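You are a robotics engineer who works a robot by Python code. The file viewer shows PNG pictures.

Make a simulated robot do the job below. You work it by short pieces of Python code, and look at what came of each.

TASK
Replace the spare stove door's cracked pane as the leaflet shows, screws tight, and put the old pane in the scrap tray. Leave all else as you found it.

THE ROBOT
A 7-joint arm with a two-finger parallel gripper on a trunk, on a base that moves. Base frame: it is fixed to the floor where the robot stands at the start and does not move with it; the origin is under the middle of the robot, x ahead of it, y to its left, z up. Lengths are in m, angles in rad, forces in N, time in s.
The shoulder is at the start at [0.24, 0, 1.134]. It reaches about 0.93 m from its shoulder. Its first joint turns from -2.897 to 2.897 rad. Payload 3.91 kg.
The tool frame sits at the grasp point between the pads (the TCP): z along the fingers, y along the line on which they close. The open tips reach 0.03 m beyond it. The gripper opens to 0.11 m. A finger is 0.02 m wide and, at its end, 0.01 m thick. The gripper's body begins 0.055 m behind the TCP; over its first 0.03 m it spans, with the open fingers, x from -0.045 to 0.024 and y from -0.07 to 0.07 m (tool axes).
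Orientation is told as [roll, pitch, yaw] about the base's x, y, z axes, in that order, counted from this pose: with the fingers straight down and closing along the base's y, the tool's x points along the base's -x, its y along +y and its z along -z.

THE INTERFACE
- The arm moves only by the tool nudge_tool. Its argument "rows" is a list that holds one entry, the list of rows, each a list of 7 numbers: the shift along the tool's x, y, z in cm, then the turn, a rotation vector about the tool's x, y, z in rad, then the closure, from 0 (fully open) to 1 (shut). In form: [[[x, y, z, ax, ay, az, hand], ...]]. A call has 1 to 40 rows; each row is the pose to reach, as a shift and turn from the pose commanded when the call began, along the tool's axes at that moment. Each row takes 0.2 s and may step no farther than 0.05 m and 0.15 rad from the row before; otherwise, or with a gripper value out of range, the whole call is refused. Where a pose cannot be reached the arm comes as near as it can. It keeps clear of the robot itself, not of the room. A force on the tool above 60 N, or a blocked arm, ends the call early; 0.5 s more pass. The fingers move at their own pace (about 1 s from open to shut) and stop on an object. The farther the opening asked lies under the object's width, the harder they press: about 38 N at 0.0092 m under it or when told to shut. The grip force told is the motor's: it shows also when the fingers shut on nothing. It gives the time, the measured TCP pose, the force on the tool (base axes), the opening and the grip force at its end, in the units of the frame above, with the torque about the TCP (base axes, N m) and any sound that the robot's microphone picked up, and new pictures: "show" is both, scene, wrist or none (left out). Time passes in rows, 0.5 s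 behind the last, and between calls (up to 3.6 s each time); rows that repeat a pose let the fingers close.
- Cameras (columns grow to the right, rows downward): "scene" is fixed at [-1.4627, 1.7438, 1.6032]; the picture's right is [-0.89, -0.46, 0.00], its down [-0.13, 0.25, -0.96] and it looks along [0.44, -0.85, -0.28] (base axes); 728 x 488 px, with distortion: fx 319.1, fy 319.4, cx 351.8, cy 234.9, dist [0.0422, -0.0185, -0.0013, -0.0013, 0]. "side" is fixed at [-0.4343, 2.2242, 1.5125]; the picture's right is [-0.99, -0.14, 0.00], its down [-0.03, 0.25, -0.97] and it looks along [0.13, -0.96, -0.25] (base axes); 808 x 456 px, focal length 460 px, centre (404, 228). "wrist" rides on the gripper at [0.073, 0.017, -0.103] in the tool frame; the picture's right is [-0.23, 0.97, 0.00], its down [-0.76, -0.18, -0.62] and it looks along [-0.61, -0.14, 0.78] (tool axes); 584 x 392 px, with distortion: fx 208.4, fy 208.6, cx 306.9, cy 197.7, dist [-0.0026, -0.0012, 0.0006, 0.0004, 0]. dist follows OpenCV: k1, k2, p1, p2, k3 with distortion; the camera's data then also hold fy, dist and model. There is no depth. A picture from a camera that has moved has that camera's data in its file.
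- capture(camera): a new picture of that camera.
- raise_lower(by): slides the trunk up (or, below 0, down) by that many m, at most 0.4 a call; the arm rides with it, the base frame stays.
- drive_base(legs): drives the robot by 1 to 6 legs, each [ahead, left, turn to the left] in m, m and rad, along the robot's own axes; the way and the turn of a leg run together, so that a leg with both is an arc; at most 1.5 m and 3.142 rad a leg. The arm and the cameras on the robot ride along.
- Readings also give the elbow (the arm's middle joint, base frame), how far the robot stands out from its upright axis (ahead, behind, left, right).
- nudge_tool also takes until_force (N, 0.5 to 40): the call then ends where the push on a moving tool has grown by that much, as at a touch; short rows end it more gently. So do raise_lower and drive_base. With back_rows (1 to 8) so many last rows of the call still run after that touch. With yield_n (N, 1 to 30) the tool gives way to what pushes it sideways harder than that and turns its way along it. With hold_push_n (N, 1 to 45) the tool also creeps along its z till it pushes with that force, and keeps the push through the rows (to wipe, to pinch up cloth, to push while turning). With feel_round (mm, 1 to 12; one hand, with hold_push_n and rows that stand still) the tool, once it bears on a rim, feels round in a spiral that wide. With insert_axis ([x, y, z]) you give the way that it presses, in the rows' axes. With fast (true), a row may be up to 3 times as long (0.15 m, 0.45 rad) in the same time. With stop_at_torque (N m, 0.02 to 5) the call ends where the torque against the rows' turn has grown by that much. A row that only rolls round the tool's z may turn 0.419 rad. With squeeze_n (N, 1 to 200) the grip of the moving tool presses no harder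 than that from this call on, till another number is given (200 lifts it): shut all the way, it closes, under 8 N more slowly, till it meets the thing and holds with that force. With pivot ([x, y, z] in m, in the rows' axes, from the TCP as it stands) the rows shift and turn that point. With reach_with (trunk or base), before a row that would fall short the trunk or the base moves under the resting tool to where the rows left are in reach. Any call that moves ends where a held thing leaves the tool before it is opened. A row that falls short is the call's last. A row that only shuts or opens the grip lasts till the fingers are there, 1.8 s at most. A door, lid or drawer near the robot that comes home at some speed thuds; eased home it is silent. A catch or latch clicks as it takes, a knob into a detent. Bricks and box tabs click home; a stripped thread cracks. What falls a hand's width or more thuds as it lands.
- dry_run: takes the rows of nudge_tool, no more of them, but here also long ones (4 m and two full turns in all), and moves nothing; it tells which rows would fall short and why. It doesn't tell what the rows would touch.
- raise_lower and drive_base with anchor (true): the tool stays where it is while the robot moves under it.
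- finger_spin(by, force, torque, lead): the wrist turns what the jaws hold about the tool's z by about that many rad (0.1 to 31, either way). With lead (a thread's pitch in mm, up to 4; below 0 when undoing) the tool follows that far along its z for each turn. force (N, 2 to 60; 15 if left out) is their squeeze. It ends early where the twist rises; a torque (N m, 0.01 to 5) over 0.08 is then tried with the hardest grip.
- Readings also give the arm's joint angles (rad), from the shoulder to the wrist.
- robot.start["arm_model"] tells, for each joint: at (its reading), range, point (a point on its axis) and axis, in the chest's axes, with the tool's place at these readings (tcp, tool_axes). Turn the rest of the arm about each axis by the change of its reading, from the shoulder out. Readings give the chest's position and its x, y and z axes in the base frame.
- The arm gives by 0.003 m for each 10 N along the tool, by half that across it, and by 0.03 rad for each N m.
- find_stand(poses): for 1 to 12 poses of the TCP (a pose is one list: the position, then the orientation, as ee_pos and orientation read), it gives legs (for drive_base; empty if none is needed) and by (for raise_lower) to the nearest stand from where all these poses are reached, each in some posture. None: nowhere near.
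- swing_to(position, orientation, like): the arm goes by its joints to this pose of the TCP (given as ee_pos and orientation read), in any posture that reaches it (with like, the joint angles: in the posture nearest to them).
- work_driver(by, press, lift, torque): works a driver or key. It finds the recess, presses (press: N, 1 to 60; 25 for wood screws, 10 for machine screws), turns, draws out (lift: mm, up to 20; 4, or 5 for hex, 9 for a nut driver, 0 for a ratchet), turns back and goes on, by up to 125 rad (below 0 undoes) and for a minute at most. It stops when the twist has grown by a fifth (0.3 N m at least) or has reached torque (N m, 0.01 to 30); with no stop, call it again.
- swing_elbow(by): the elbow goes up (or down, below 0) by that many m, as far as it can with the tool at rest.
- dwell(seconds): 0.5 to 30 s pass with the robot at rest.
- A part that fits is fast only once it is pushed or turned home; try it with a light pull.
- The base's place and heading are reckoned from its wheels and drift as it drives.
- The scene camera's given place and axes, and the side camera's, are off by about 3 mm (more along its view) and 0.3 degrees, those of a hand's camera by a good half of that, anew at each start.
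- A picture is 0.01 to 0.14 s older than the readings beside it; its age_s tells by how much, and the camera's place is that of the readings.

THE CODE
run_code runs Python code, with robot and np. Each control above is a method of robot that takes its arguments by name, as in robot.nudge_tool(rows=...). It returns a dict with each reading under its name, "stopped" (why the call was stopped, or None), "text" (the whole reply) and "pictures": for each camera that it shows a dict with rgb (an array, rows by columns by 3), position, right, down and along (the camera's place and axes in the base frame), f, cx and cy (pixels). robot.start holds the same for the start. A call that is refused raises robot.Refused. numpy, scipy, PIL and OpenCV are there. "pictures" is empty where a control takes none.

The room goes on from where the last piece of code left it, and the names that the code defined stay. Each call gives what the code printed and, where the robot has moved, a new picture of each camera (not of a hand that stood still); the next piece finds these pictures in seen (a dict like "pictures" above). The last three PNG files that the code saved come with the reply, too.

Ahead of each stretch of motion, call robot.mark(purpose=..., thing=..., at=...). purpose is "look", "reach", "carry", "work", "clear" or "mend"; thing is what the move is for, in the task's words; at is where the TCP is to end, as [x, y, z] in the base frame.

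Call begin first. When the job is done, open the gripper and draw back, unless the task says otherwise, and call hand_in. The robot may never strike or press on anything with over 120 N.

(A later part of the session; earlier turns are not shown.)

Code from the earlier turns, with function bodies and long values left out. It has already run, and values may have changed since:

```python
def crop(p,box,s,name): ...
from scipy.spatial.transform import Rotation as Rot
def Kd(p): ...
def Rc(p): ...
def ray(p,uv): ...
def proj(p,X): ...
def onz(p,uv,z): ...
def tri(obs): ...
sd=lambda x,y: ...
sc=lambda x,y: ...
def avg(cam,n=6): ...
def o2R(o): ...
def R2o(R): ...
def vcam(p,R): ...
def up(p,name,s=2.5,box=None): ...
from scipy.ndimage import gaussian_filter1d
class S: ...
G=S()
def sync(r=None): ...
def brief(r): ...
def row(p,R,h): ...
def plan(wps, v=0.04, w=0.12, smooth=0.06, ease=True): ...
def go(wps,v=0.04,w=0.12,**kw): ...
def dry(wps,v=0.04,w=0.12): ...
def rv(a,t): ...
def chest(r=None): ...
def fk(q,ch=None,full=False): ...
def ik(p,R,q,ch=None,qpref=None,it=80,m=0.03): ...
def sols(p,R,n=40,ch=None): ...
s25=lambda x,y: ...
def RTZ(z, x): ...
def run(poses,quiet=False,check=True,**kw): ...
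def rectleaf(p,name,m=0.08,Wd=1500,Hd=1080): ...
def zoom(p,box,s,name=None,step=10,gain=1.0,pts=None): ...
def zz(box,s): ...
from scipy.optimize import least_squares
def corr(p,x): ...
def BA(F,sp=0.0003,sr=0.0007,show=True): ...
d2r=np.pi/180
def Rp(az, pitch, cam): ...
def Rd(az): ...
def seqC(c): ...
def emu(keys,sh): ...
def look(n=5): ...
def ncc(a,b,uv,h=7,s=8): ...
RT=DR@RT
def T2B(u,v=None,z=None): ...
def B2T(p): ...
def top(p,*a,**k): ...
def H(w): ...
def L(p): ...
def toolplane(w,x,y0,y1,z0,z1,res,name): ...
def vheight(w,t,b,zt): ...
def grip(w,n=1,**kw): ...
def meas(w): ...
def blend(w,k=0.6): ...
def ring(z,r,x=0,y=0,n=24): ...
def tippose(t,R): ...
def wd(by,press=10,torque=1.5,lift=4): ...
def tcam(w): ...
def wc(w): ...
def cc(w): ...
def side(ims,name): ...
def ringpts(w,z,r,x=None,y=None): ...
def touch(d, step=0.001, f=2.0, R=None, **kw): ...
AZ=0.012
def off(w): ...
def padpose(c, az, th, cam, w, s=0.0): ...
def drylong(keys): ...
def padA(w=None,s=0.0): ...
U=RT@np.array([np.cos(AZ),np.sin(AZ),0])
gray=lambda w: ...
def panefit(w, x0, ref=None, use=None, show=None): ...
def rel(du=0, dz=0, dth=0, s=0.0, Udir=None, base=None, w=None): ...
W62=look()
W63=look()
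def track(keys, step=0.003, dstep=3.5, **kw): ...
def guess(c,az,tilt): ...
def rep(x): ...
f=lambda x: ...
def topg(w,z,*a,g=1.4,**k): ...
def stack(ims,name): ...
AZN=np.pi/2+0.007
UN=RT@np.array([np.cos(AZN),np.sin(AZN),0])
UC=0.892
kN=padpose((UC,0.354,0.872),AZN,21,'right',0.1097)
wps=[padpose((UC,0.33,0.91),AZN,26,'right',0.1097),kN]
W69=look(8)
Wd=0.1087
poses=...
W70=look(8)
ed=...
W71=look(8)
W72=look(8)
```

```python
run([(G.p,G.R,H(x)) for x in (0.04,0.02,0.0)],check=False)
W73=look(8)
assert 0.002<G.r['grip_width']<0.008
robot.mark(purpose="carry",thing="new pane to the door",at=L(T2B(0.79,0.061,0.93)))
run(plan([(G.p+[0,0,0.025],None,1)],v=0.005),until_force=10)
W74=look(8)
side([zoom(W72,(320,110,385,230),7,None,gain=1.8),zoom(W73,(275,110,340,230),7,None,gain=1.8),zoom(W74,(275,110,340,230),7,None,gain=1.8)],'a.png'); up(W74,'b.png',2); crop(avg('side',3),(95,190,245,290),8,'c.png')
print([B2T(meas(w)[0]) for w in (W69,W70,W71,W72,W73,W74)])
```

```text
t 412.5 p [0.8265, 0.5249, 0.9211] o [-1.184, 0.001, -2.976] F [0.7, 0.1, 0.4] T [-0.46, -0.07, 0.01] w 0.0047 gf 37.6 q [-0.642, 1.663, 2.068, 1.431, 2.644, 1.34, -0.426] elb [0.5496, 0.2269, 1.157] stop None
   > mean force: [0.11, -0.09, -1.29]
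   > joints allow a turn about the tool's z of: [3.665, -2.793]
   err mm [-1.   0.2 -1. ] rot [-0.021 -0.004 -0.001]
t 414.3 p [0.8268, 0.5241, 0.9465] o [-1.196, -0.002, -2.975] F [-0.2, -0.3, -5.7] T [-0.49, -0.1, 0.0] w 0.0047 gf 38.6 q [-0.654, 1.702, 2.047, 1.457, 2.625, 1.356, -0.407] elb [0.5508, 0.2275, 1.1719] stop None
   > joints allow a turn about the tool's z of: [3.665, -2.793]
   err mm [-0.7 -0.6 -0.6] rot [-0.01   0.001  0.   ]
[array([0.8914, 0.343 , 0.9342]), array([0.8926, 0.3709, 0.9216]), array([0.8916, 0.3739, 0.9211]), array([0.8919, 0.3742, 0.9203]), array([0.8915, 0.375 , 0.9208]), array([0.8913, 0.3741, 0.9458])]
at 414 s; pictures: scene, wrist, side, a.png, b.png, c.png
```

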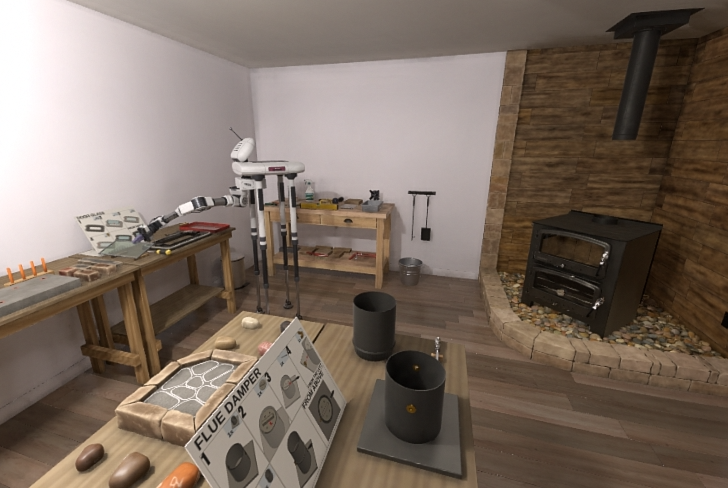

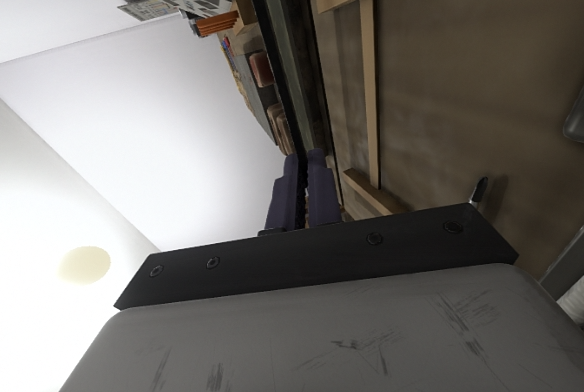

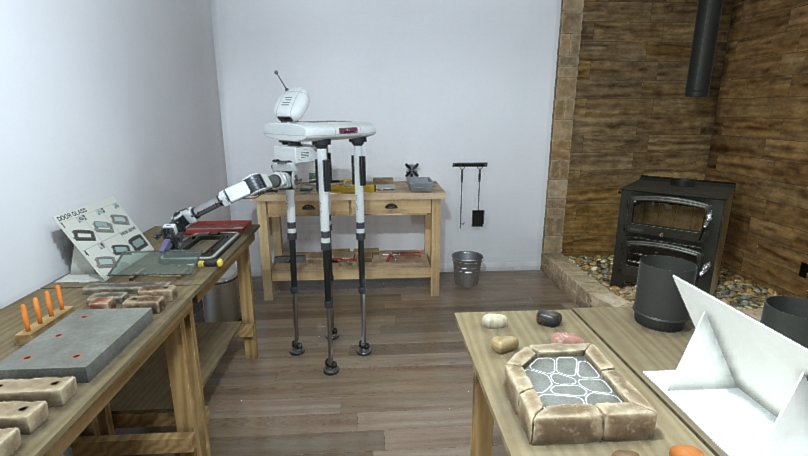

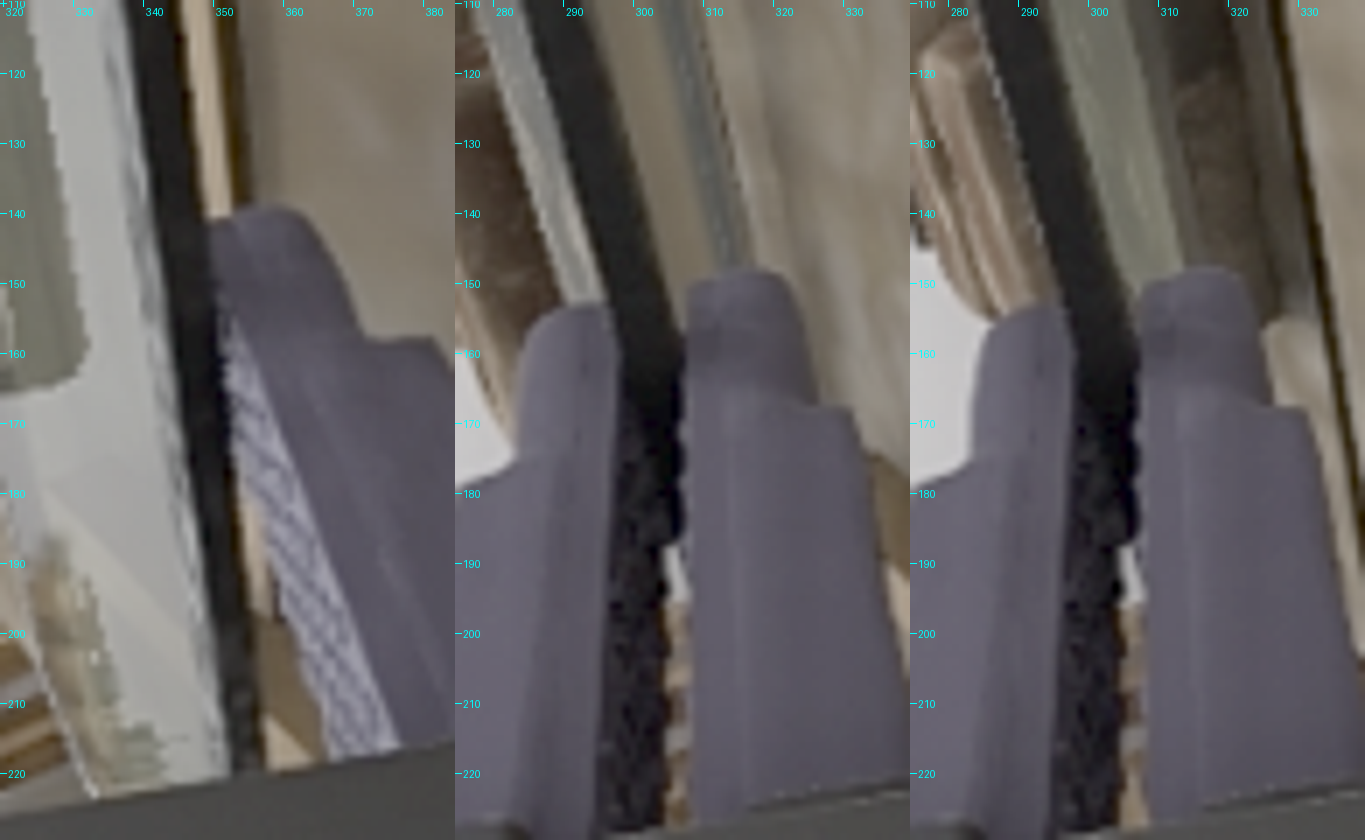

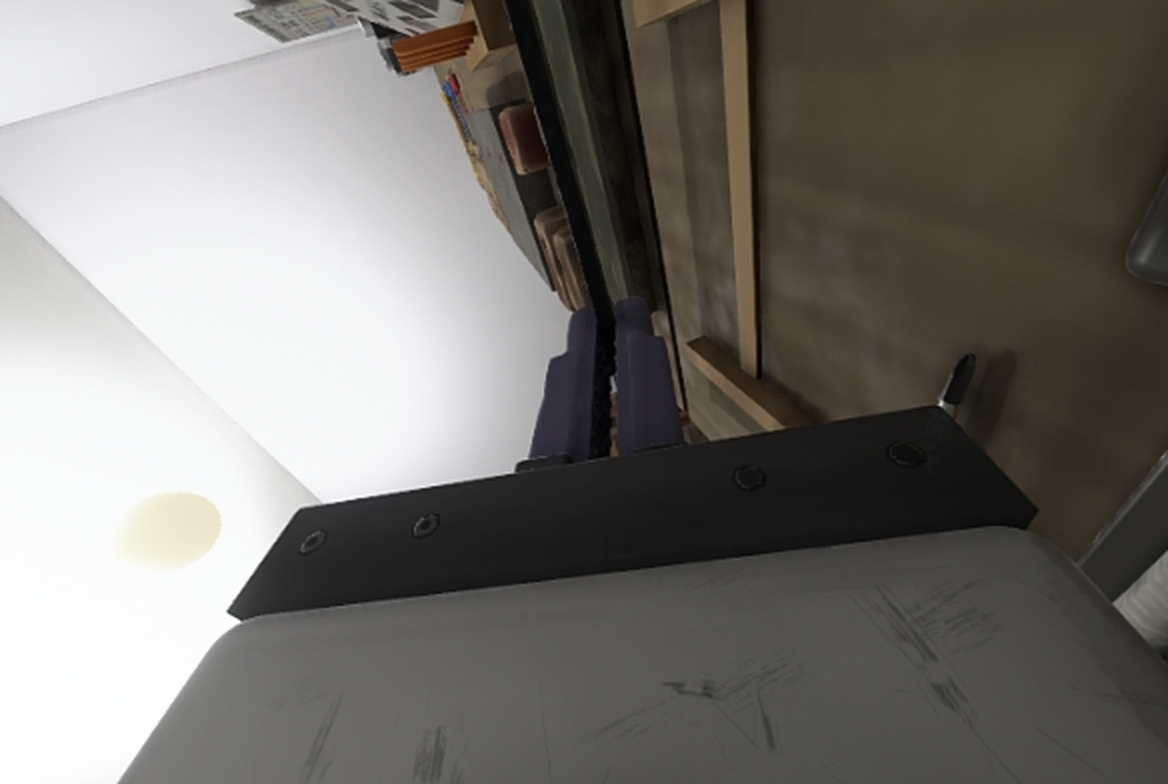

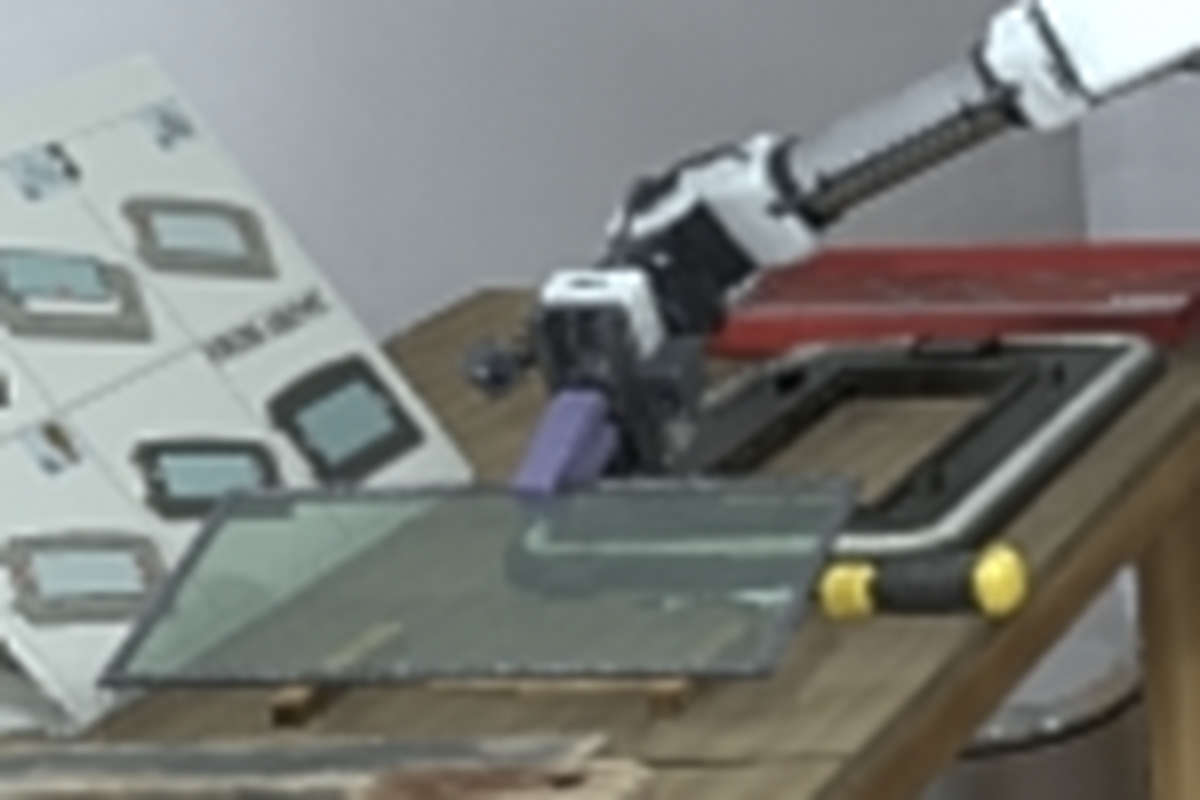

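```python
from scipy.ndimage import map_coordinates
def edgeline(w,a,b,sign=0,hw=3,n=40):
    g=w['rgb'].astype(float).mean(2); a=np.array(a,float);b=np.array(b,float); t=(b-a)/np.linalg.norm(b-a); nr=np.array([t[1],-t[0]]); pts=[]
    ss=np.arange(-hw,hw+.01,0.1)
    for k in np.linspace(0,1,n):
        c=a+k*(b-a); pr=np.mean([map_coordinates(g,[c[1]+j*t[1]+ss*nr[1],c[0]+j*t[0]+ss*nr[0]],order=3,mode='nearest') for j in (-1,0,1)],0)
        d=np.gradient(gaussian_filter1d(pr,4)); d=np.abs(d) if sign==0 else d*sign
        pts.append(c+nr*ss[np.argmax(d)])
    pts=np.array(pts); o=(pts-a)@nr; l=(pts-a)@t
    s=least_squares(lambda x:x[0]+x[1]*l-o,[np.median(o),0],loss='cauchy',f_scale=0.3); Ln=np.linalg.norm(b-a)
    return a+nr*s.x[0],b+nr*(s.x[0]+s.x[1]*Ln),np.median(np.abs(s.fun))
def ony(c,uv,y): o,v=ray(c,uv); return o+v*(y-o[1])/v[1]
tc=tcam(W74)
for nm,w,z in (('old',W62,0.004),('old',W63,0.004),('new',W73,0.012),('new',W74,0.012)):
    for y,sg in ((-0.0025,-1),(0.0025,1)):
        a,b=proj(tc,[[0.08,y,z],[0.025,y,z]]); a,b,e=edgeline(w,a,b,sg,hw=3.5); print(nm,y,a,b,round(e,2),ony(tc,a,y),ony(tc,b,y))
for w,uv in ((W72,(350.5,151.5)),(W74,(297.8,162))):
    o,v=ray(tc,uv); print(o+v*(0.01-o[0])/v[0])
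for uv in ((309,110),(317,147)): print(onz(tc,uv,0.161))
zoom(W73,(230,0,340,160),7,'a.png',gain=1.8,pts=proj(tc,[[x,y,z] for x in (0.02,0.04,0.06,0.08) for y,z in ((-0.0025,0.011),(0.0025,0.011),(0.0025,0.161))]))
```

```text
old -0.0025 [253.3882  21.4194] [291.8961 148.1148] 0.64 [ 0.0801 -0.0025  0.0052] [ 0.0241 -0.0025  0.006 ]
old 0.0025 [263.2761  18.153 ] [298.7859 146.6929] 0.1 [ 0.0797  0.0025 -0.0006] [ 0.0272  0.0025 -0.001 ]
old -0.0025 [252.4458  21.7049] [289.8085 148.7471] 0.24 [ 0.0799 -0.0025  0.003 ] [ 0.0269 -0.0025 -0.0004]
old 0.0025 [265.8798  17.4415] [300.673  146.1773] 1.17 [0.0802 0.0025 0.007 ] [0.0239 0.0025 0.0066]
new -0.0025 [258.1014  21.9759] [293.1432 141.994 ] 0.1 [ 0.0803 -0.0025  0.0157] [ 0.0234 -0.0025  0.016 ]
new 0.0025 [270.5838  18.0901] [302.1497 139.9522] 0.08 [0.0807 0.0025 0.0219] [0.0214 0.0025 0.0209]
new -0.0025 [258.2246  21.9396] [293.4379 141.9072] 0.14 [ 0.0803 -0.0025  0.0161] [ 0.023  -0.0025  0.0171]
new 0.0025 [270.5912  18.0881] [302.0804 139.9707] 0.1 [0.0807 0.0025 0.022 ] [0.0216 0.0025 0.0205]
[0.01   0.0302 0.0146]
[ 0.01   -0.0031  0.0155]
[-0.0005  0.0032  0.161 ]
[-0.0498  0.003   0.161 ]
at 414 s; pictures: a.png
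```

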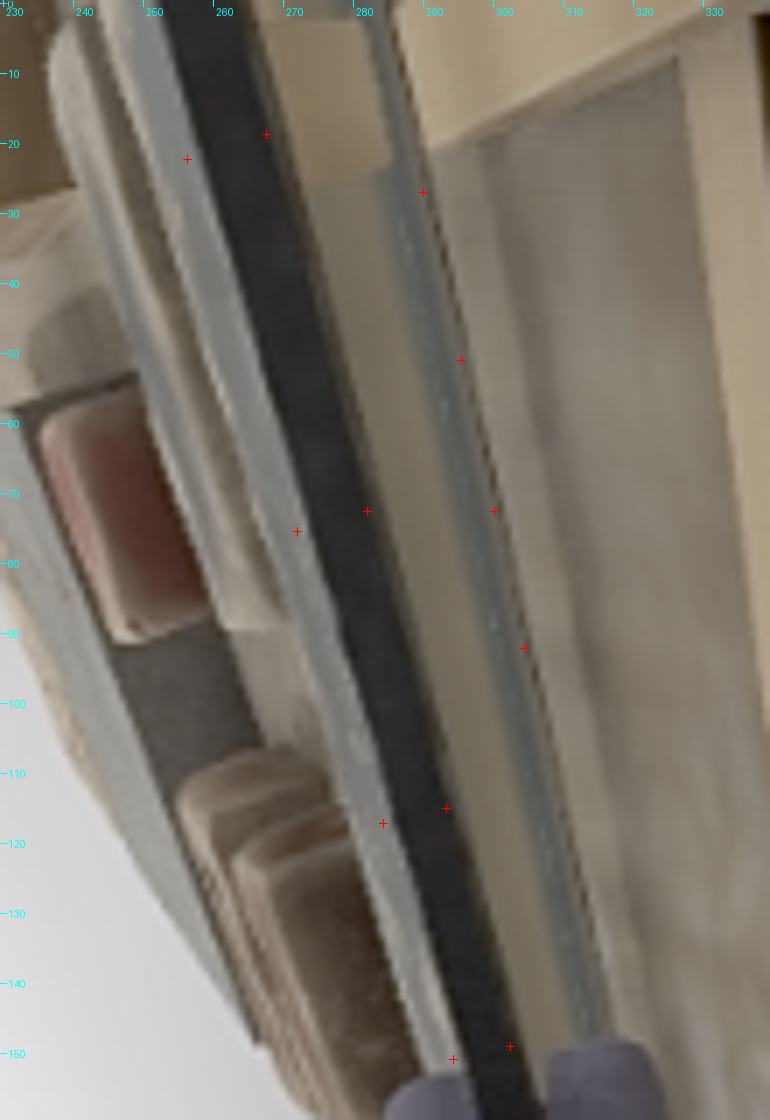

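```python
VC=0.0609
Rpl=Rp(AZ,21.5*d2r,'right'); Rtrue=Rp(AZ,22*d2r,'right')
XO=0.0003   # pane centre in tool x
ppl=T2B(0.928,VC,0.8735)-Rtrue@np.array([XO,0.003,0.165-0.004]); print(B2T(ppl))
wps=[(G.p+[0,0,0.04]-U*0.015,None,1),(T2B(0.825,0.22,1.0),Rp(0.8,26*d2r,'right'),1),(ppl+[0,0,0.055],Rpl,1),(ppl+[0,0,0.018],Rpl,1)]
go(wps,v=0.025,w=0.085)
W75=look(8); up(W75,'a.png'); crop(avg('side',3),(135,190,285,290),8,'c.png'); print(B2T(meas(W75)[0]))
```

```text
[0.7799 0.0594 0.9366]
t 419.8 p [0.7671, 0.195, 0.9542] o [-1.19, 0.001, 1.744] F [-0.6, 0.6, -5.8] T [-0.11, 0.5, 0.02] w 0.0047 gf 38.4 q [-1.611, 1.646, 1.967, 2.431, 2.529, 0.093, 0.85] elb [0.2456, 0.0885, 1.151] stop None
   > joints allow a turn about the tool's z of: [2.443, -5.061]
   err mm [ 0.1  0.2 -0.4] rot [-0.002  0.005 -0.   ]
[0.7798 0.0594 0.9542]
at 420 s; pictures: scene, wrist, side, a.png, c.png
```

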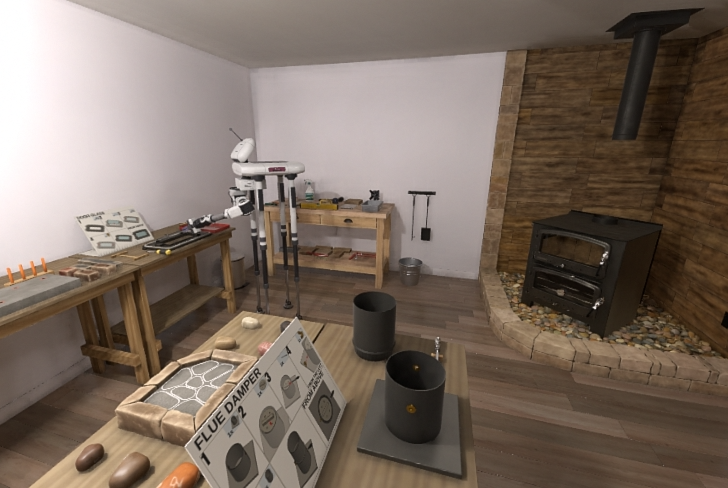

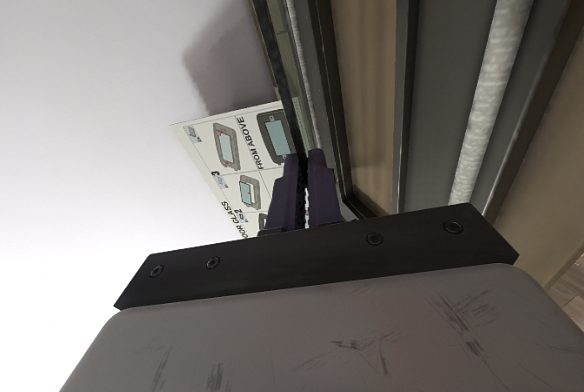

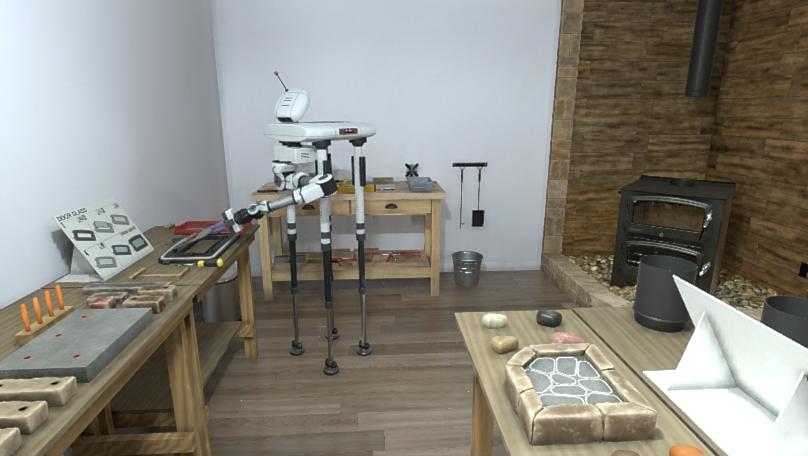

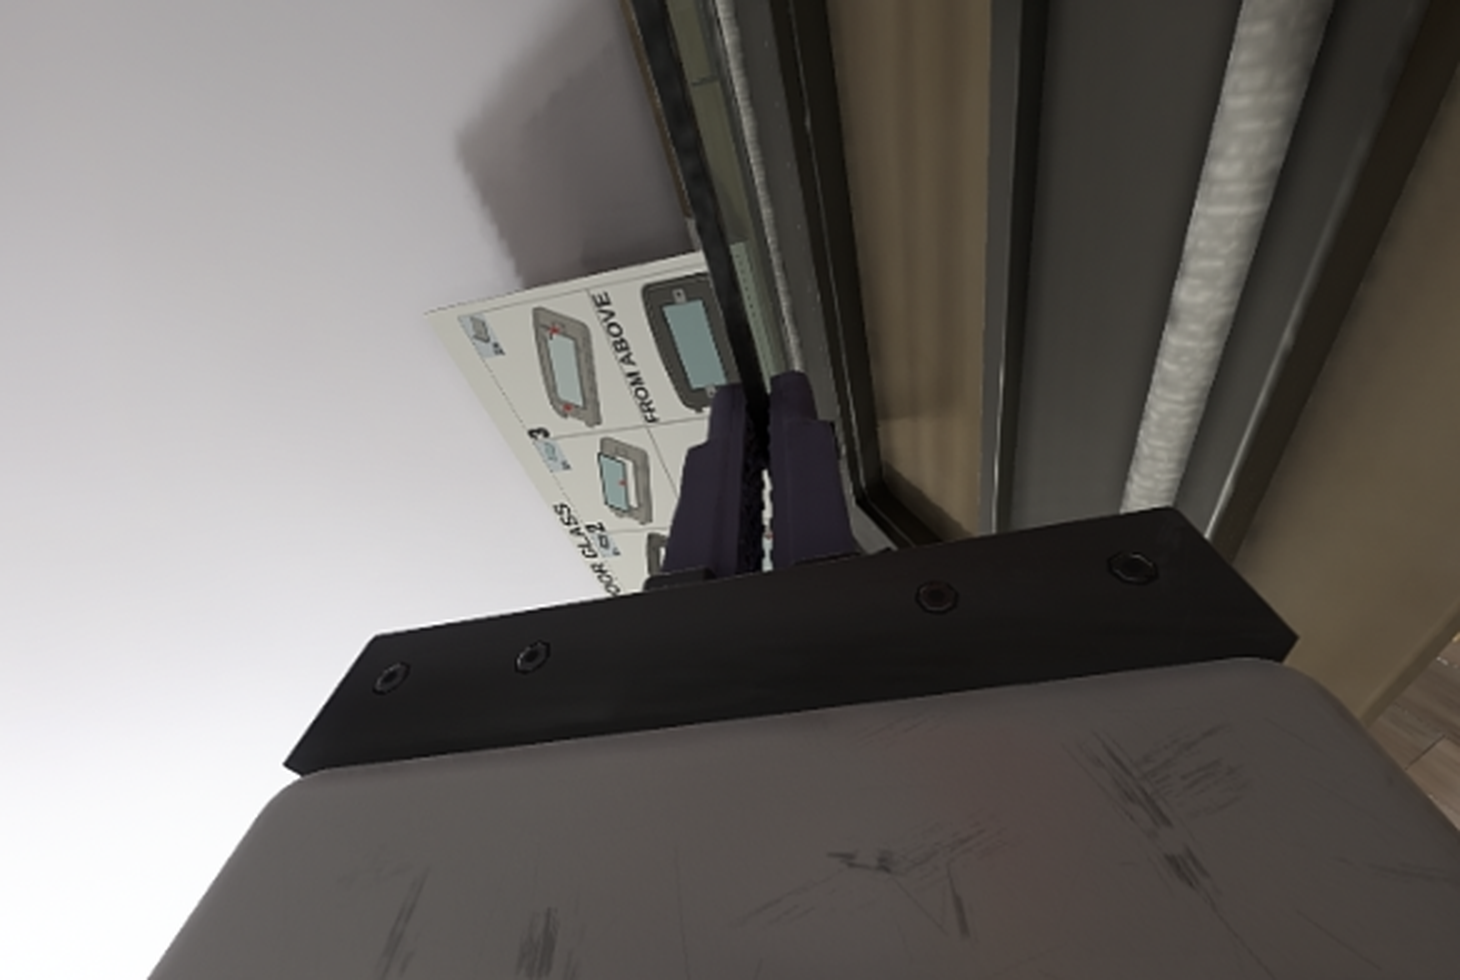

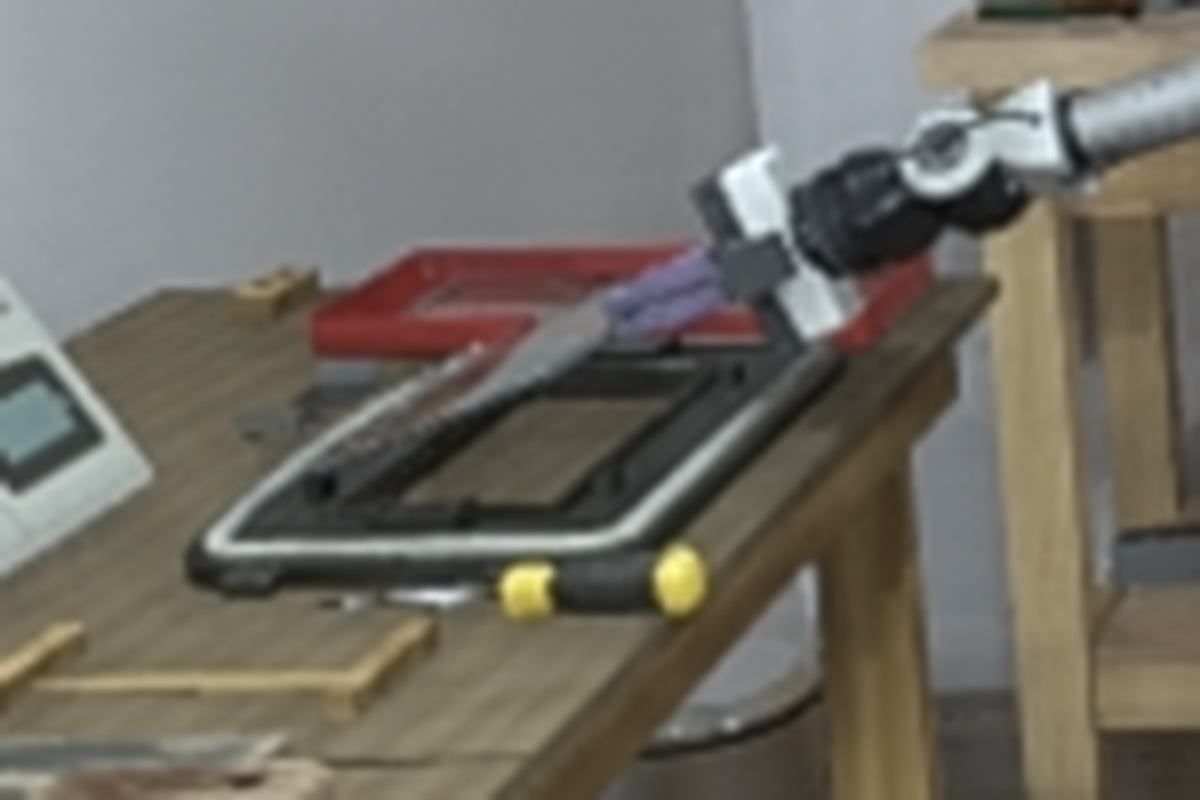

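```python
run(plan([(ppl+U*0.002+[0,0,0.006],None,1)],v=0.004),until_force=3,quiet=True)
assert not G.r['stopped'], G.r['text']
W76=look(); print(B2T(meas(W76)[0]))
W77=touch([0,0,-0.012],step=0.001,f=2.0)
up(W77,'a.png',2)
```

```text
[0.781  0.0589 0.9413]
t 424.5 p [0.769, 0.1952, 0.9351] o [-1.199, 0.001, 1.743] F [0.3, -0.6, -5.9] T [-0.03, 0.42, -0.02] w 0.0047 gf 37.7 q [-1.6, 1.595, 2.021, 2.402, 2.723, 0.084, 0.721] elb [0.2486, 0.0927, 1.1335] stop stopped in row 10: the force on the tool changed by as much as was asked; the commanded pose now lies on the row's line, as far along as the tool got
   > joints allow a turn about the tool's z of: [2.443, -5.061]
   > stopped in row 10: the force on the tool changed by as much as was asked; the commanded pose now lies on the row's line, as far along as the tool got
   err mm [0. 0. 0.] rot [0. 0. 0.]
   at [0.7822 0.0592 0.9351]
at 425 s; pictures: scene, wrist, side, a.png
```

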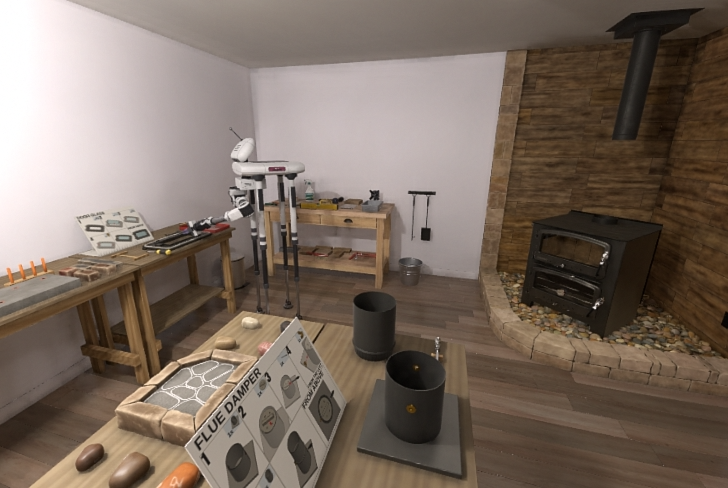

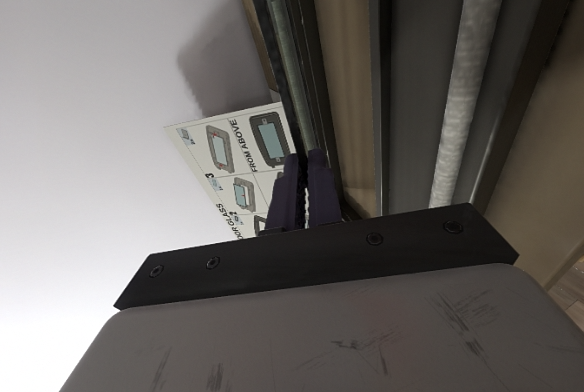

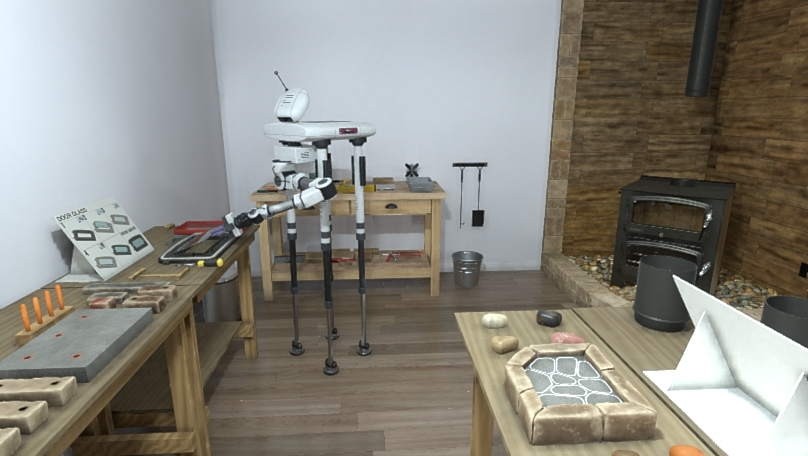

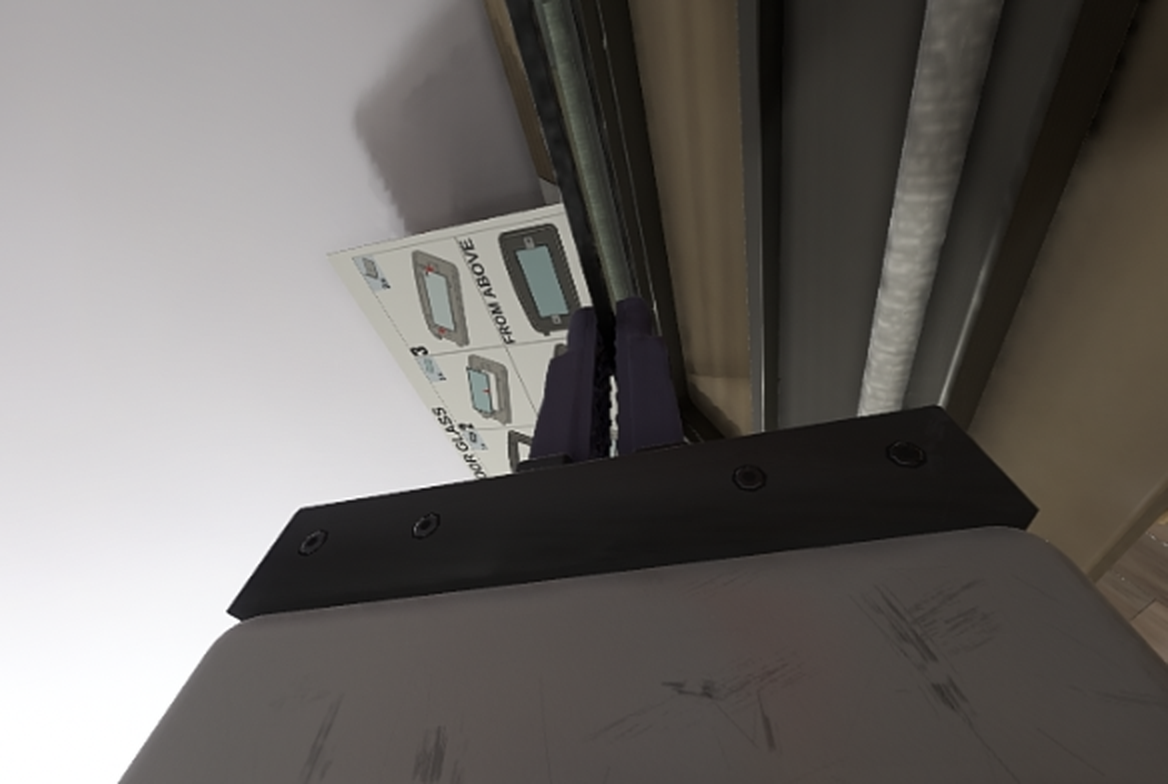

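```python
a=19*d2r
W78=touch(0.010*(U*np.cos(a)-np.array([0,0,np.sin(a)]))+RT@np.array([0,0.0004,0]),step=0.0008,f=4.0)
zoom(W78,(230,0,400,230),5,'a.png',gain=2.0)
```

```text
t 426.3 p [0.7712, 0.1952, 0.9348] o [-1.2, 0.002, 1.745] F [-1.7, -1.0, -4.4] T [0.05, 0.25, 0.17] w 0.0047 gf 38.4 q [-1.597, 1.58, 2.021, 2.396, 2.66, 0.091, 0.792] elb [0.248, 0.0927, 1.1281] stop stopped in row 6: the force on the tool changed by as much as was asked; the commanded pose now lies on the row's line, as far along as the tool got
   > joints allow a turn about the tool's z of: [2.269, -5.061]
   > stopped in row 6: the force on the tool changed by as much as was asked; the commanded pose now lies on the row's line, as far along as the tool got
   err mm [0. 0. 0.] rot [0. 0. 0.]
   at [0.784  0.0595 0.9343]
at 426 s; pictures: scene, wrist, side, a.png
```

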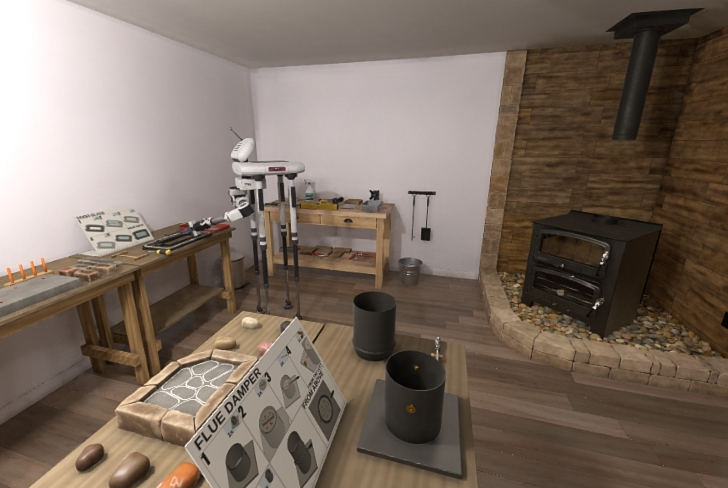

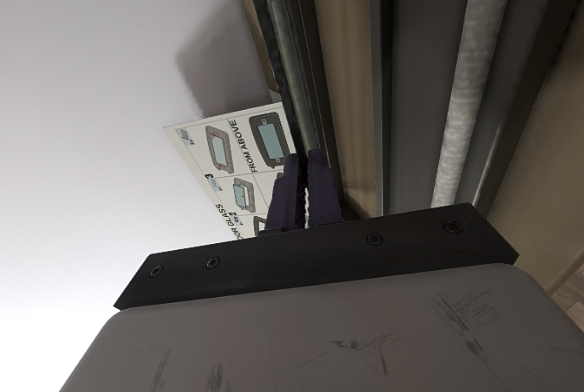

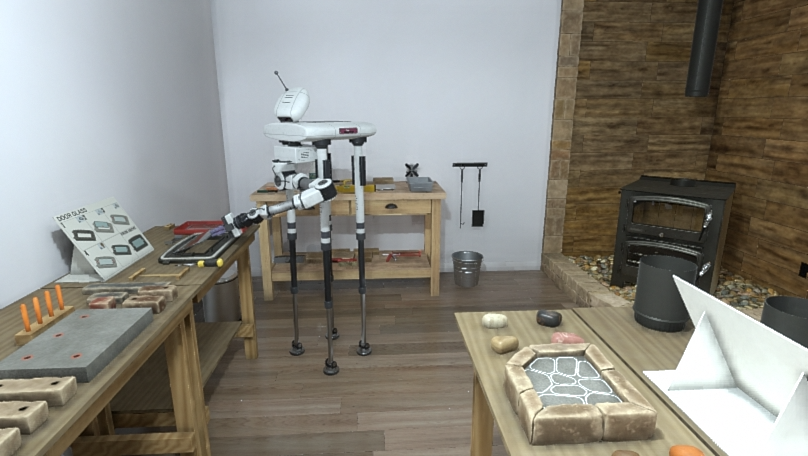

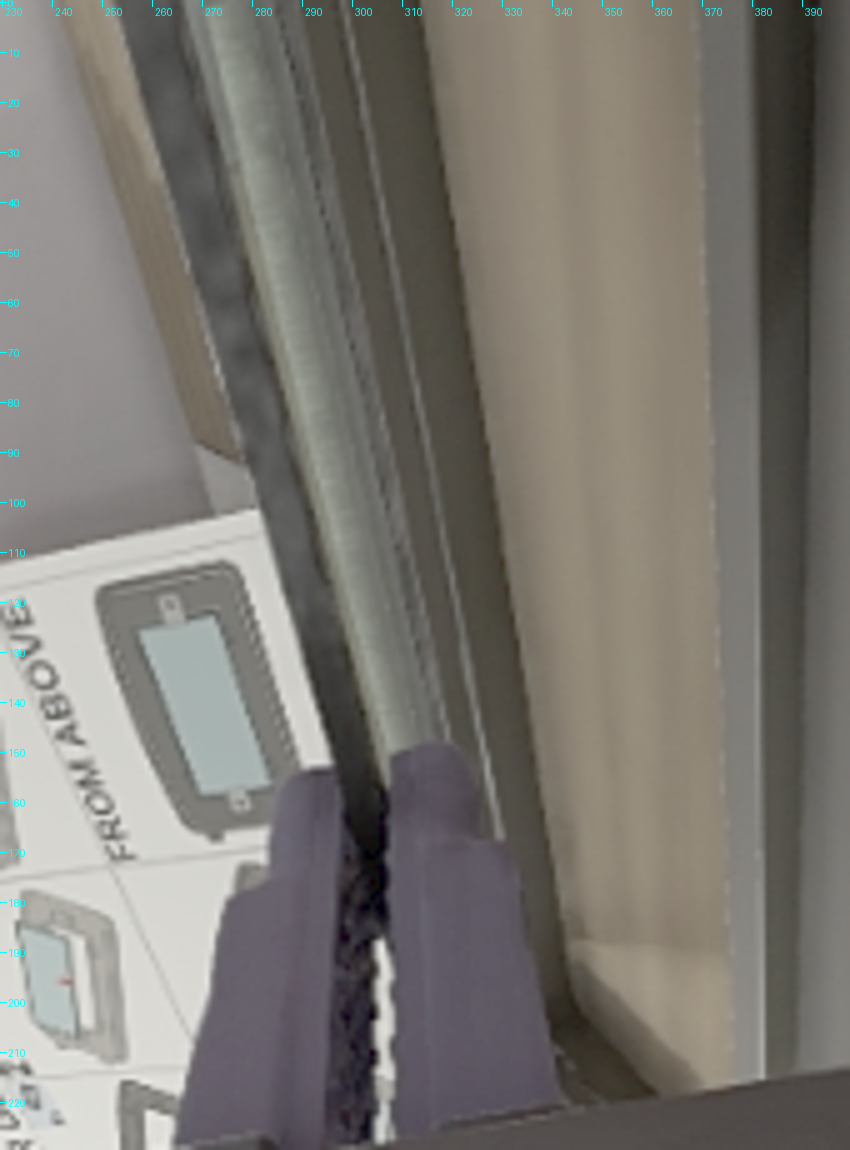

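```python
run([(G.p,G.R,H(x)) for x in (0.02,0.04,0.06)],check=False)
W79=look(8); print(padA(W79)); up(W79,'a.png',2)
zoom(W79,(300,120,400,235),10,'b.png',gain=2.0)
```

```text
t 427.8 p [0.7714, 0.1951, 0.9347] o [-1.194, 0.001, 1.743] F [1.3, 0.3, -2.8] T [0.03, -0.01, 0.02] w 0.0607 gf 1.4 q [-1.595, 1.583, 2.019, 2.398, 2.66, 0.094, 0.792] elb [0.2473, 0.0913, 1.1282] stop None
   > mean force: [0.12, -0.18, -3.42]
   > joints allow a turn about the tool's z of: [2.269, -5.061]
   err mm [ 0.2 -0.5  0.3] rot [-0.001  0.001 -0.001]
[0.801  0.0596 0.895 ]
at 428 s; pictures: scene, wrist, side, a.png, b.png
```

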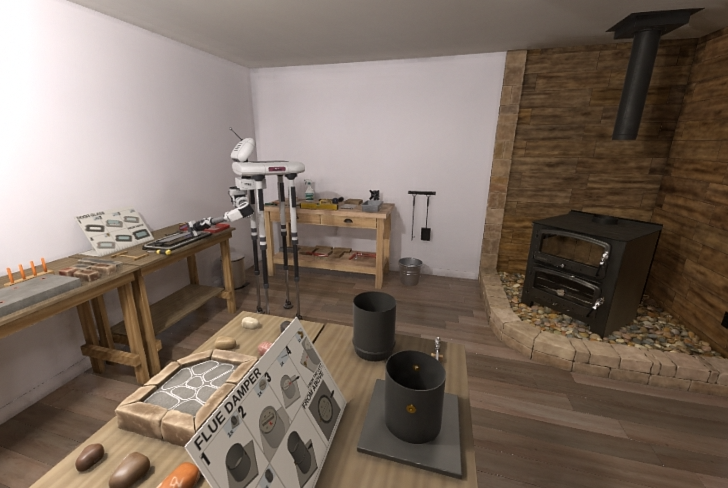

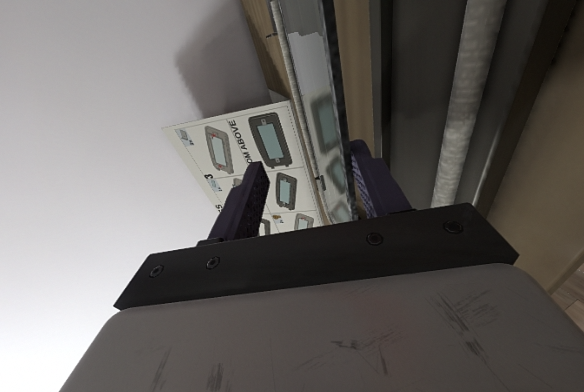

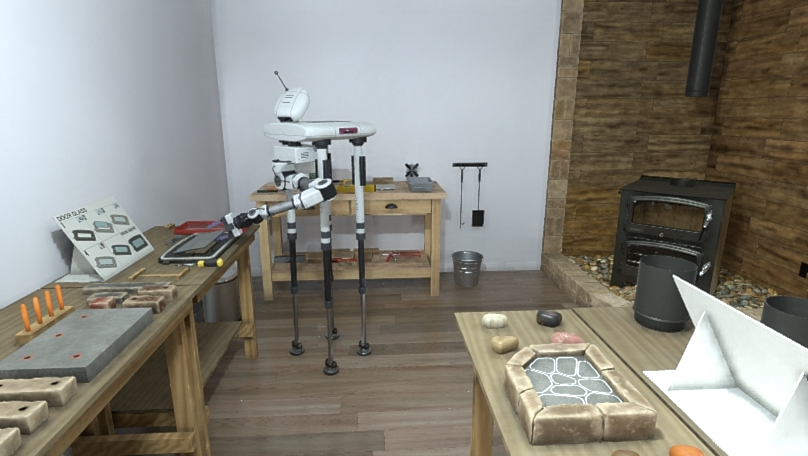

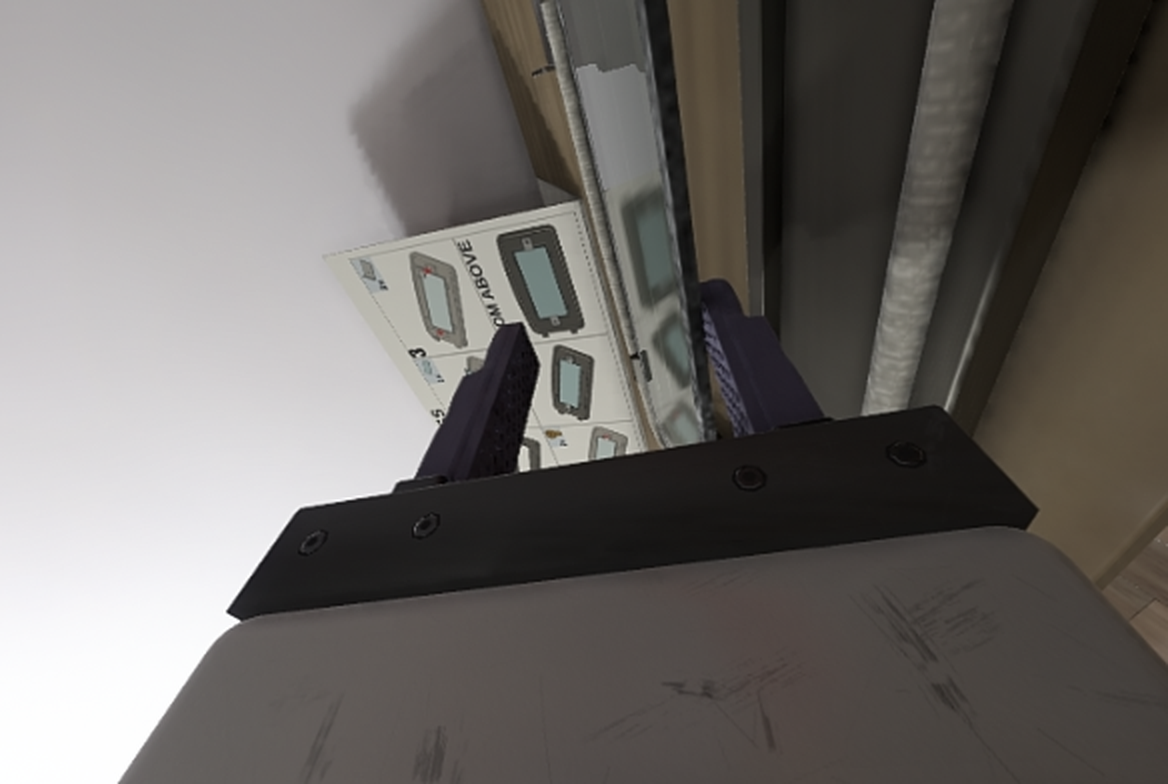

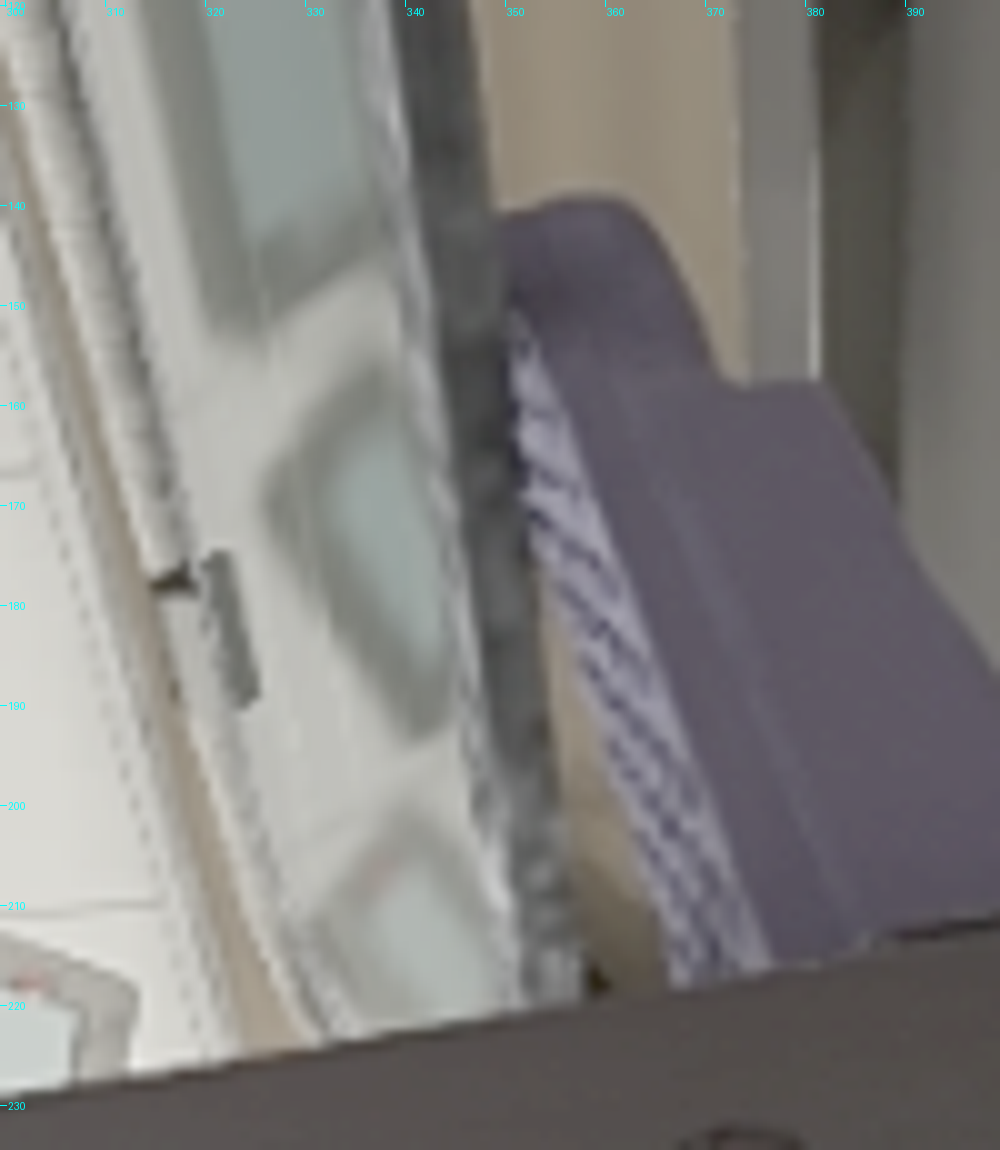

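```python
w=look(3); W80=w
print(meas(w)); print(padA(w)); print(B2T(G.p), G.h)
up(w,'w80.png',2)
crop(avg('side',3),(135,190,285,290),8,'s80.png')
```

```text
(array([0.7714, 0.1955, 0.9343]), array([[ 0.1715, -0.3618,  0.9163],
       [-0.9852, -0.0628,  0.1596],
       [-0.0002, -0.9301, -0.3672]]))
[0.801  0.0596 0.895 ]
[0.784  0.0596 0.9344] 0.4545454545454546
at 428 s; pictures: w80.png, s80.png
```

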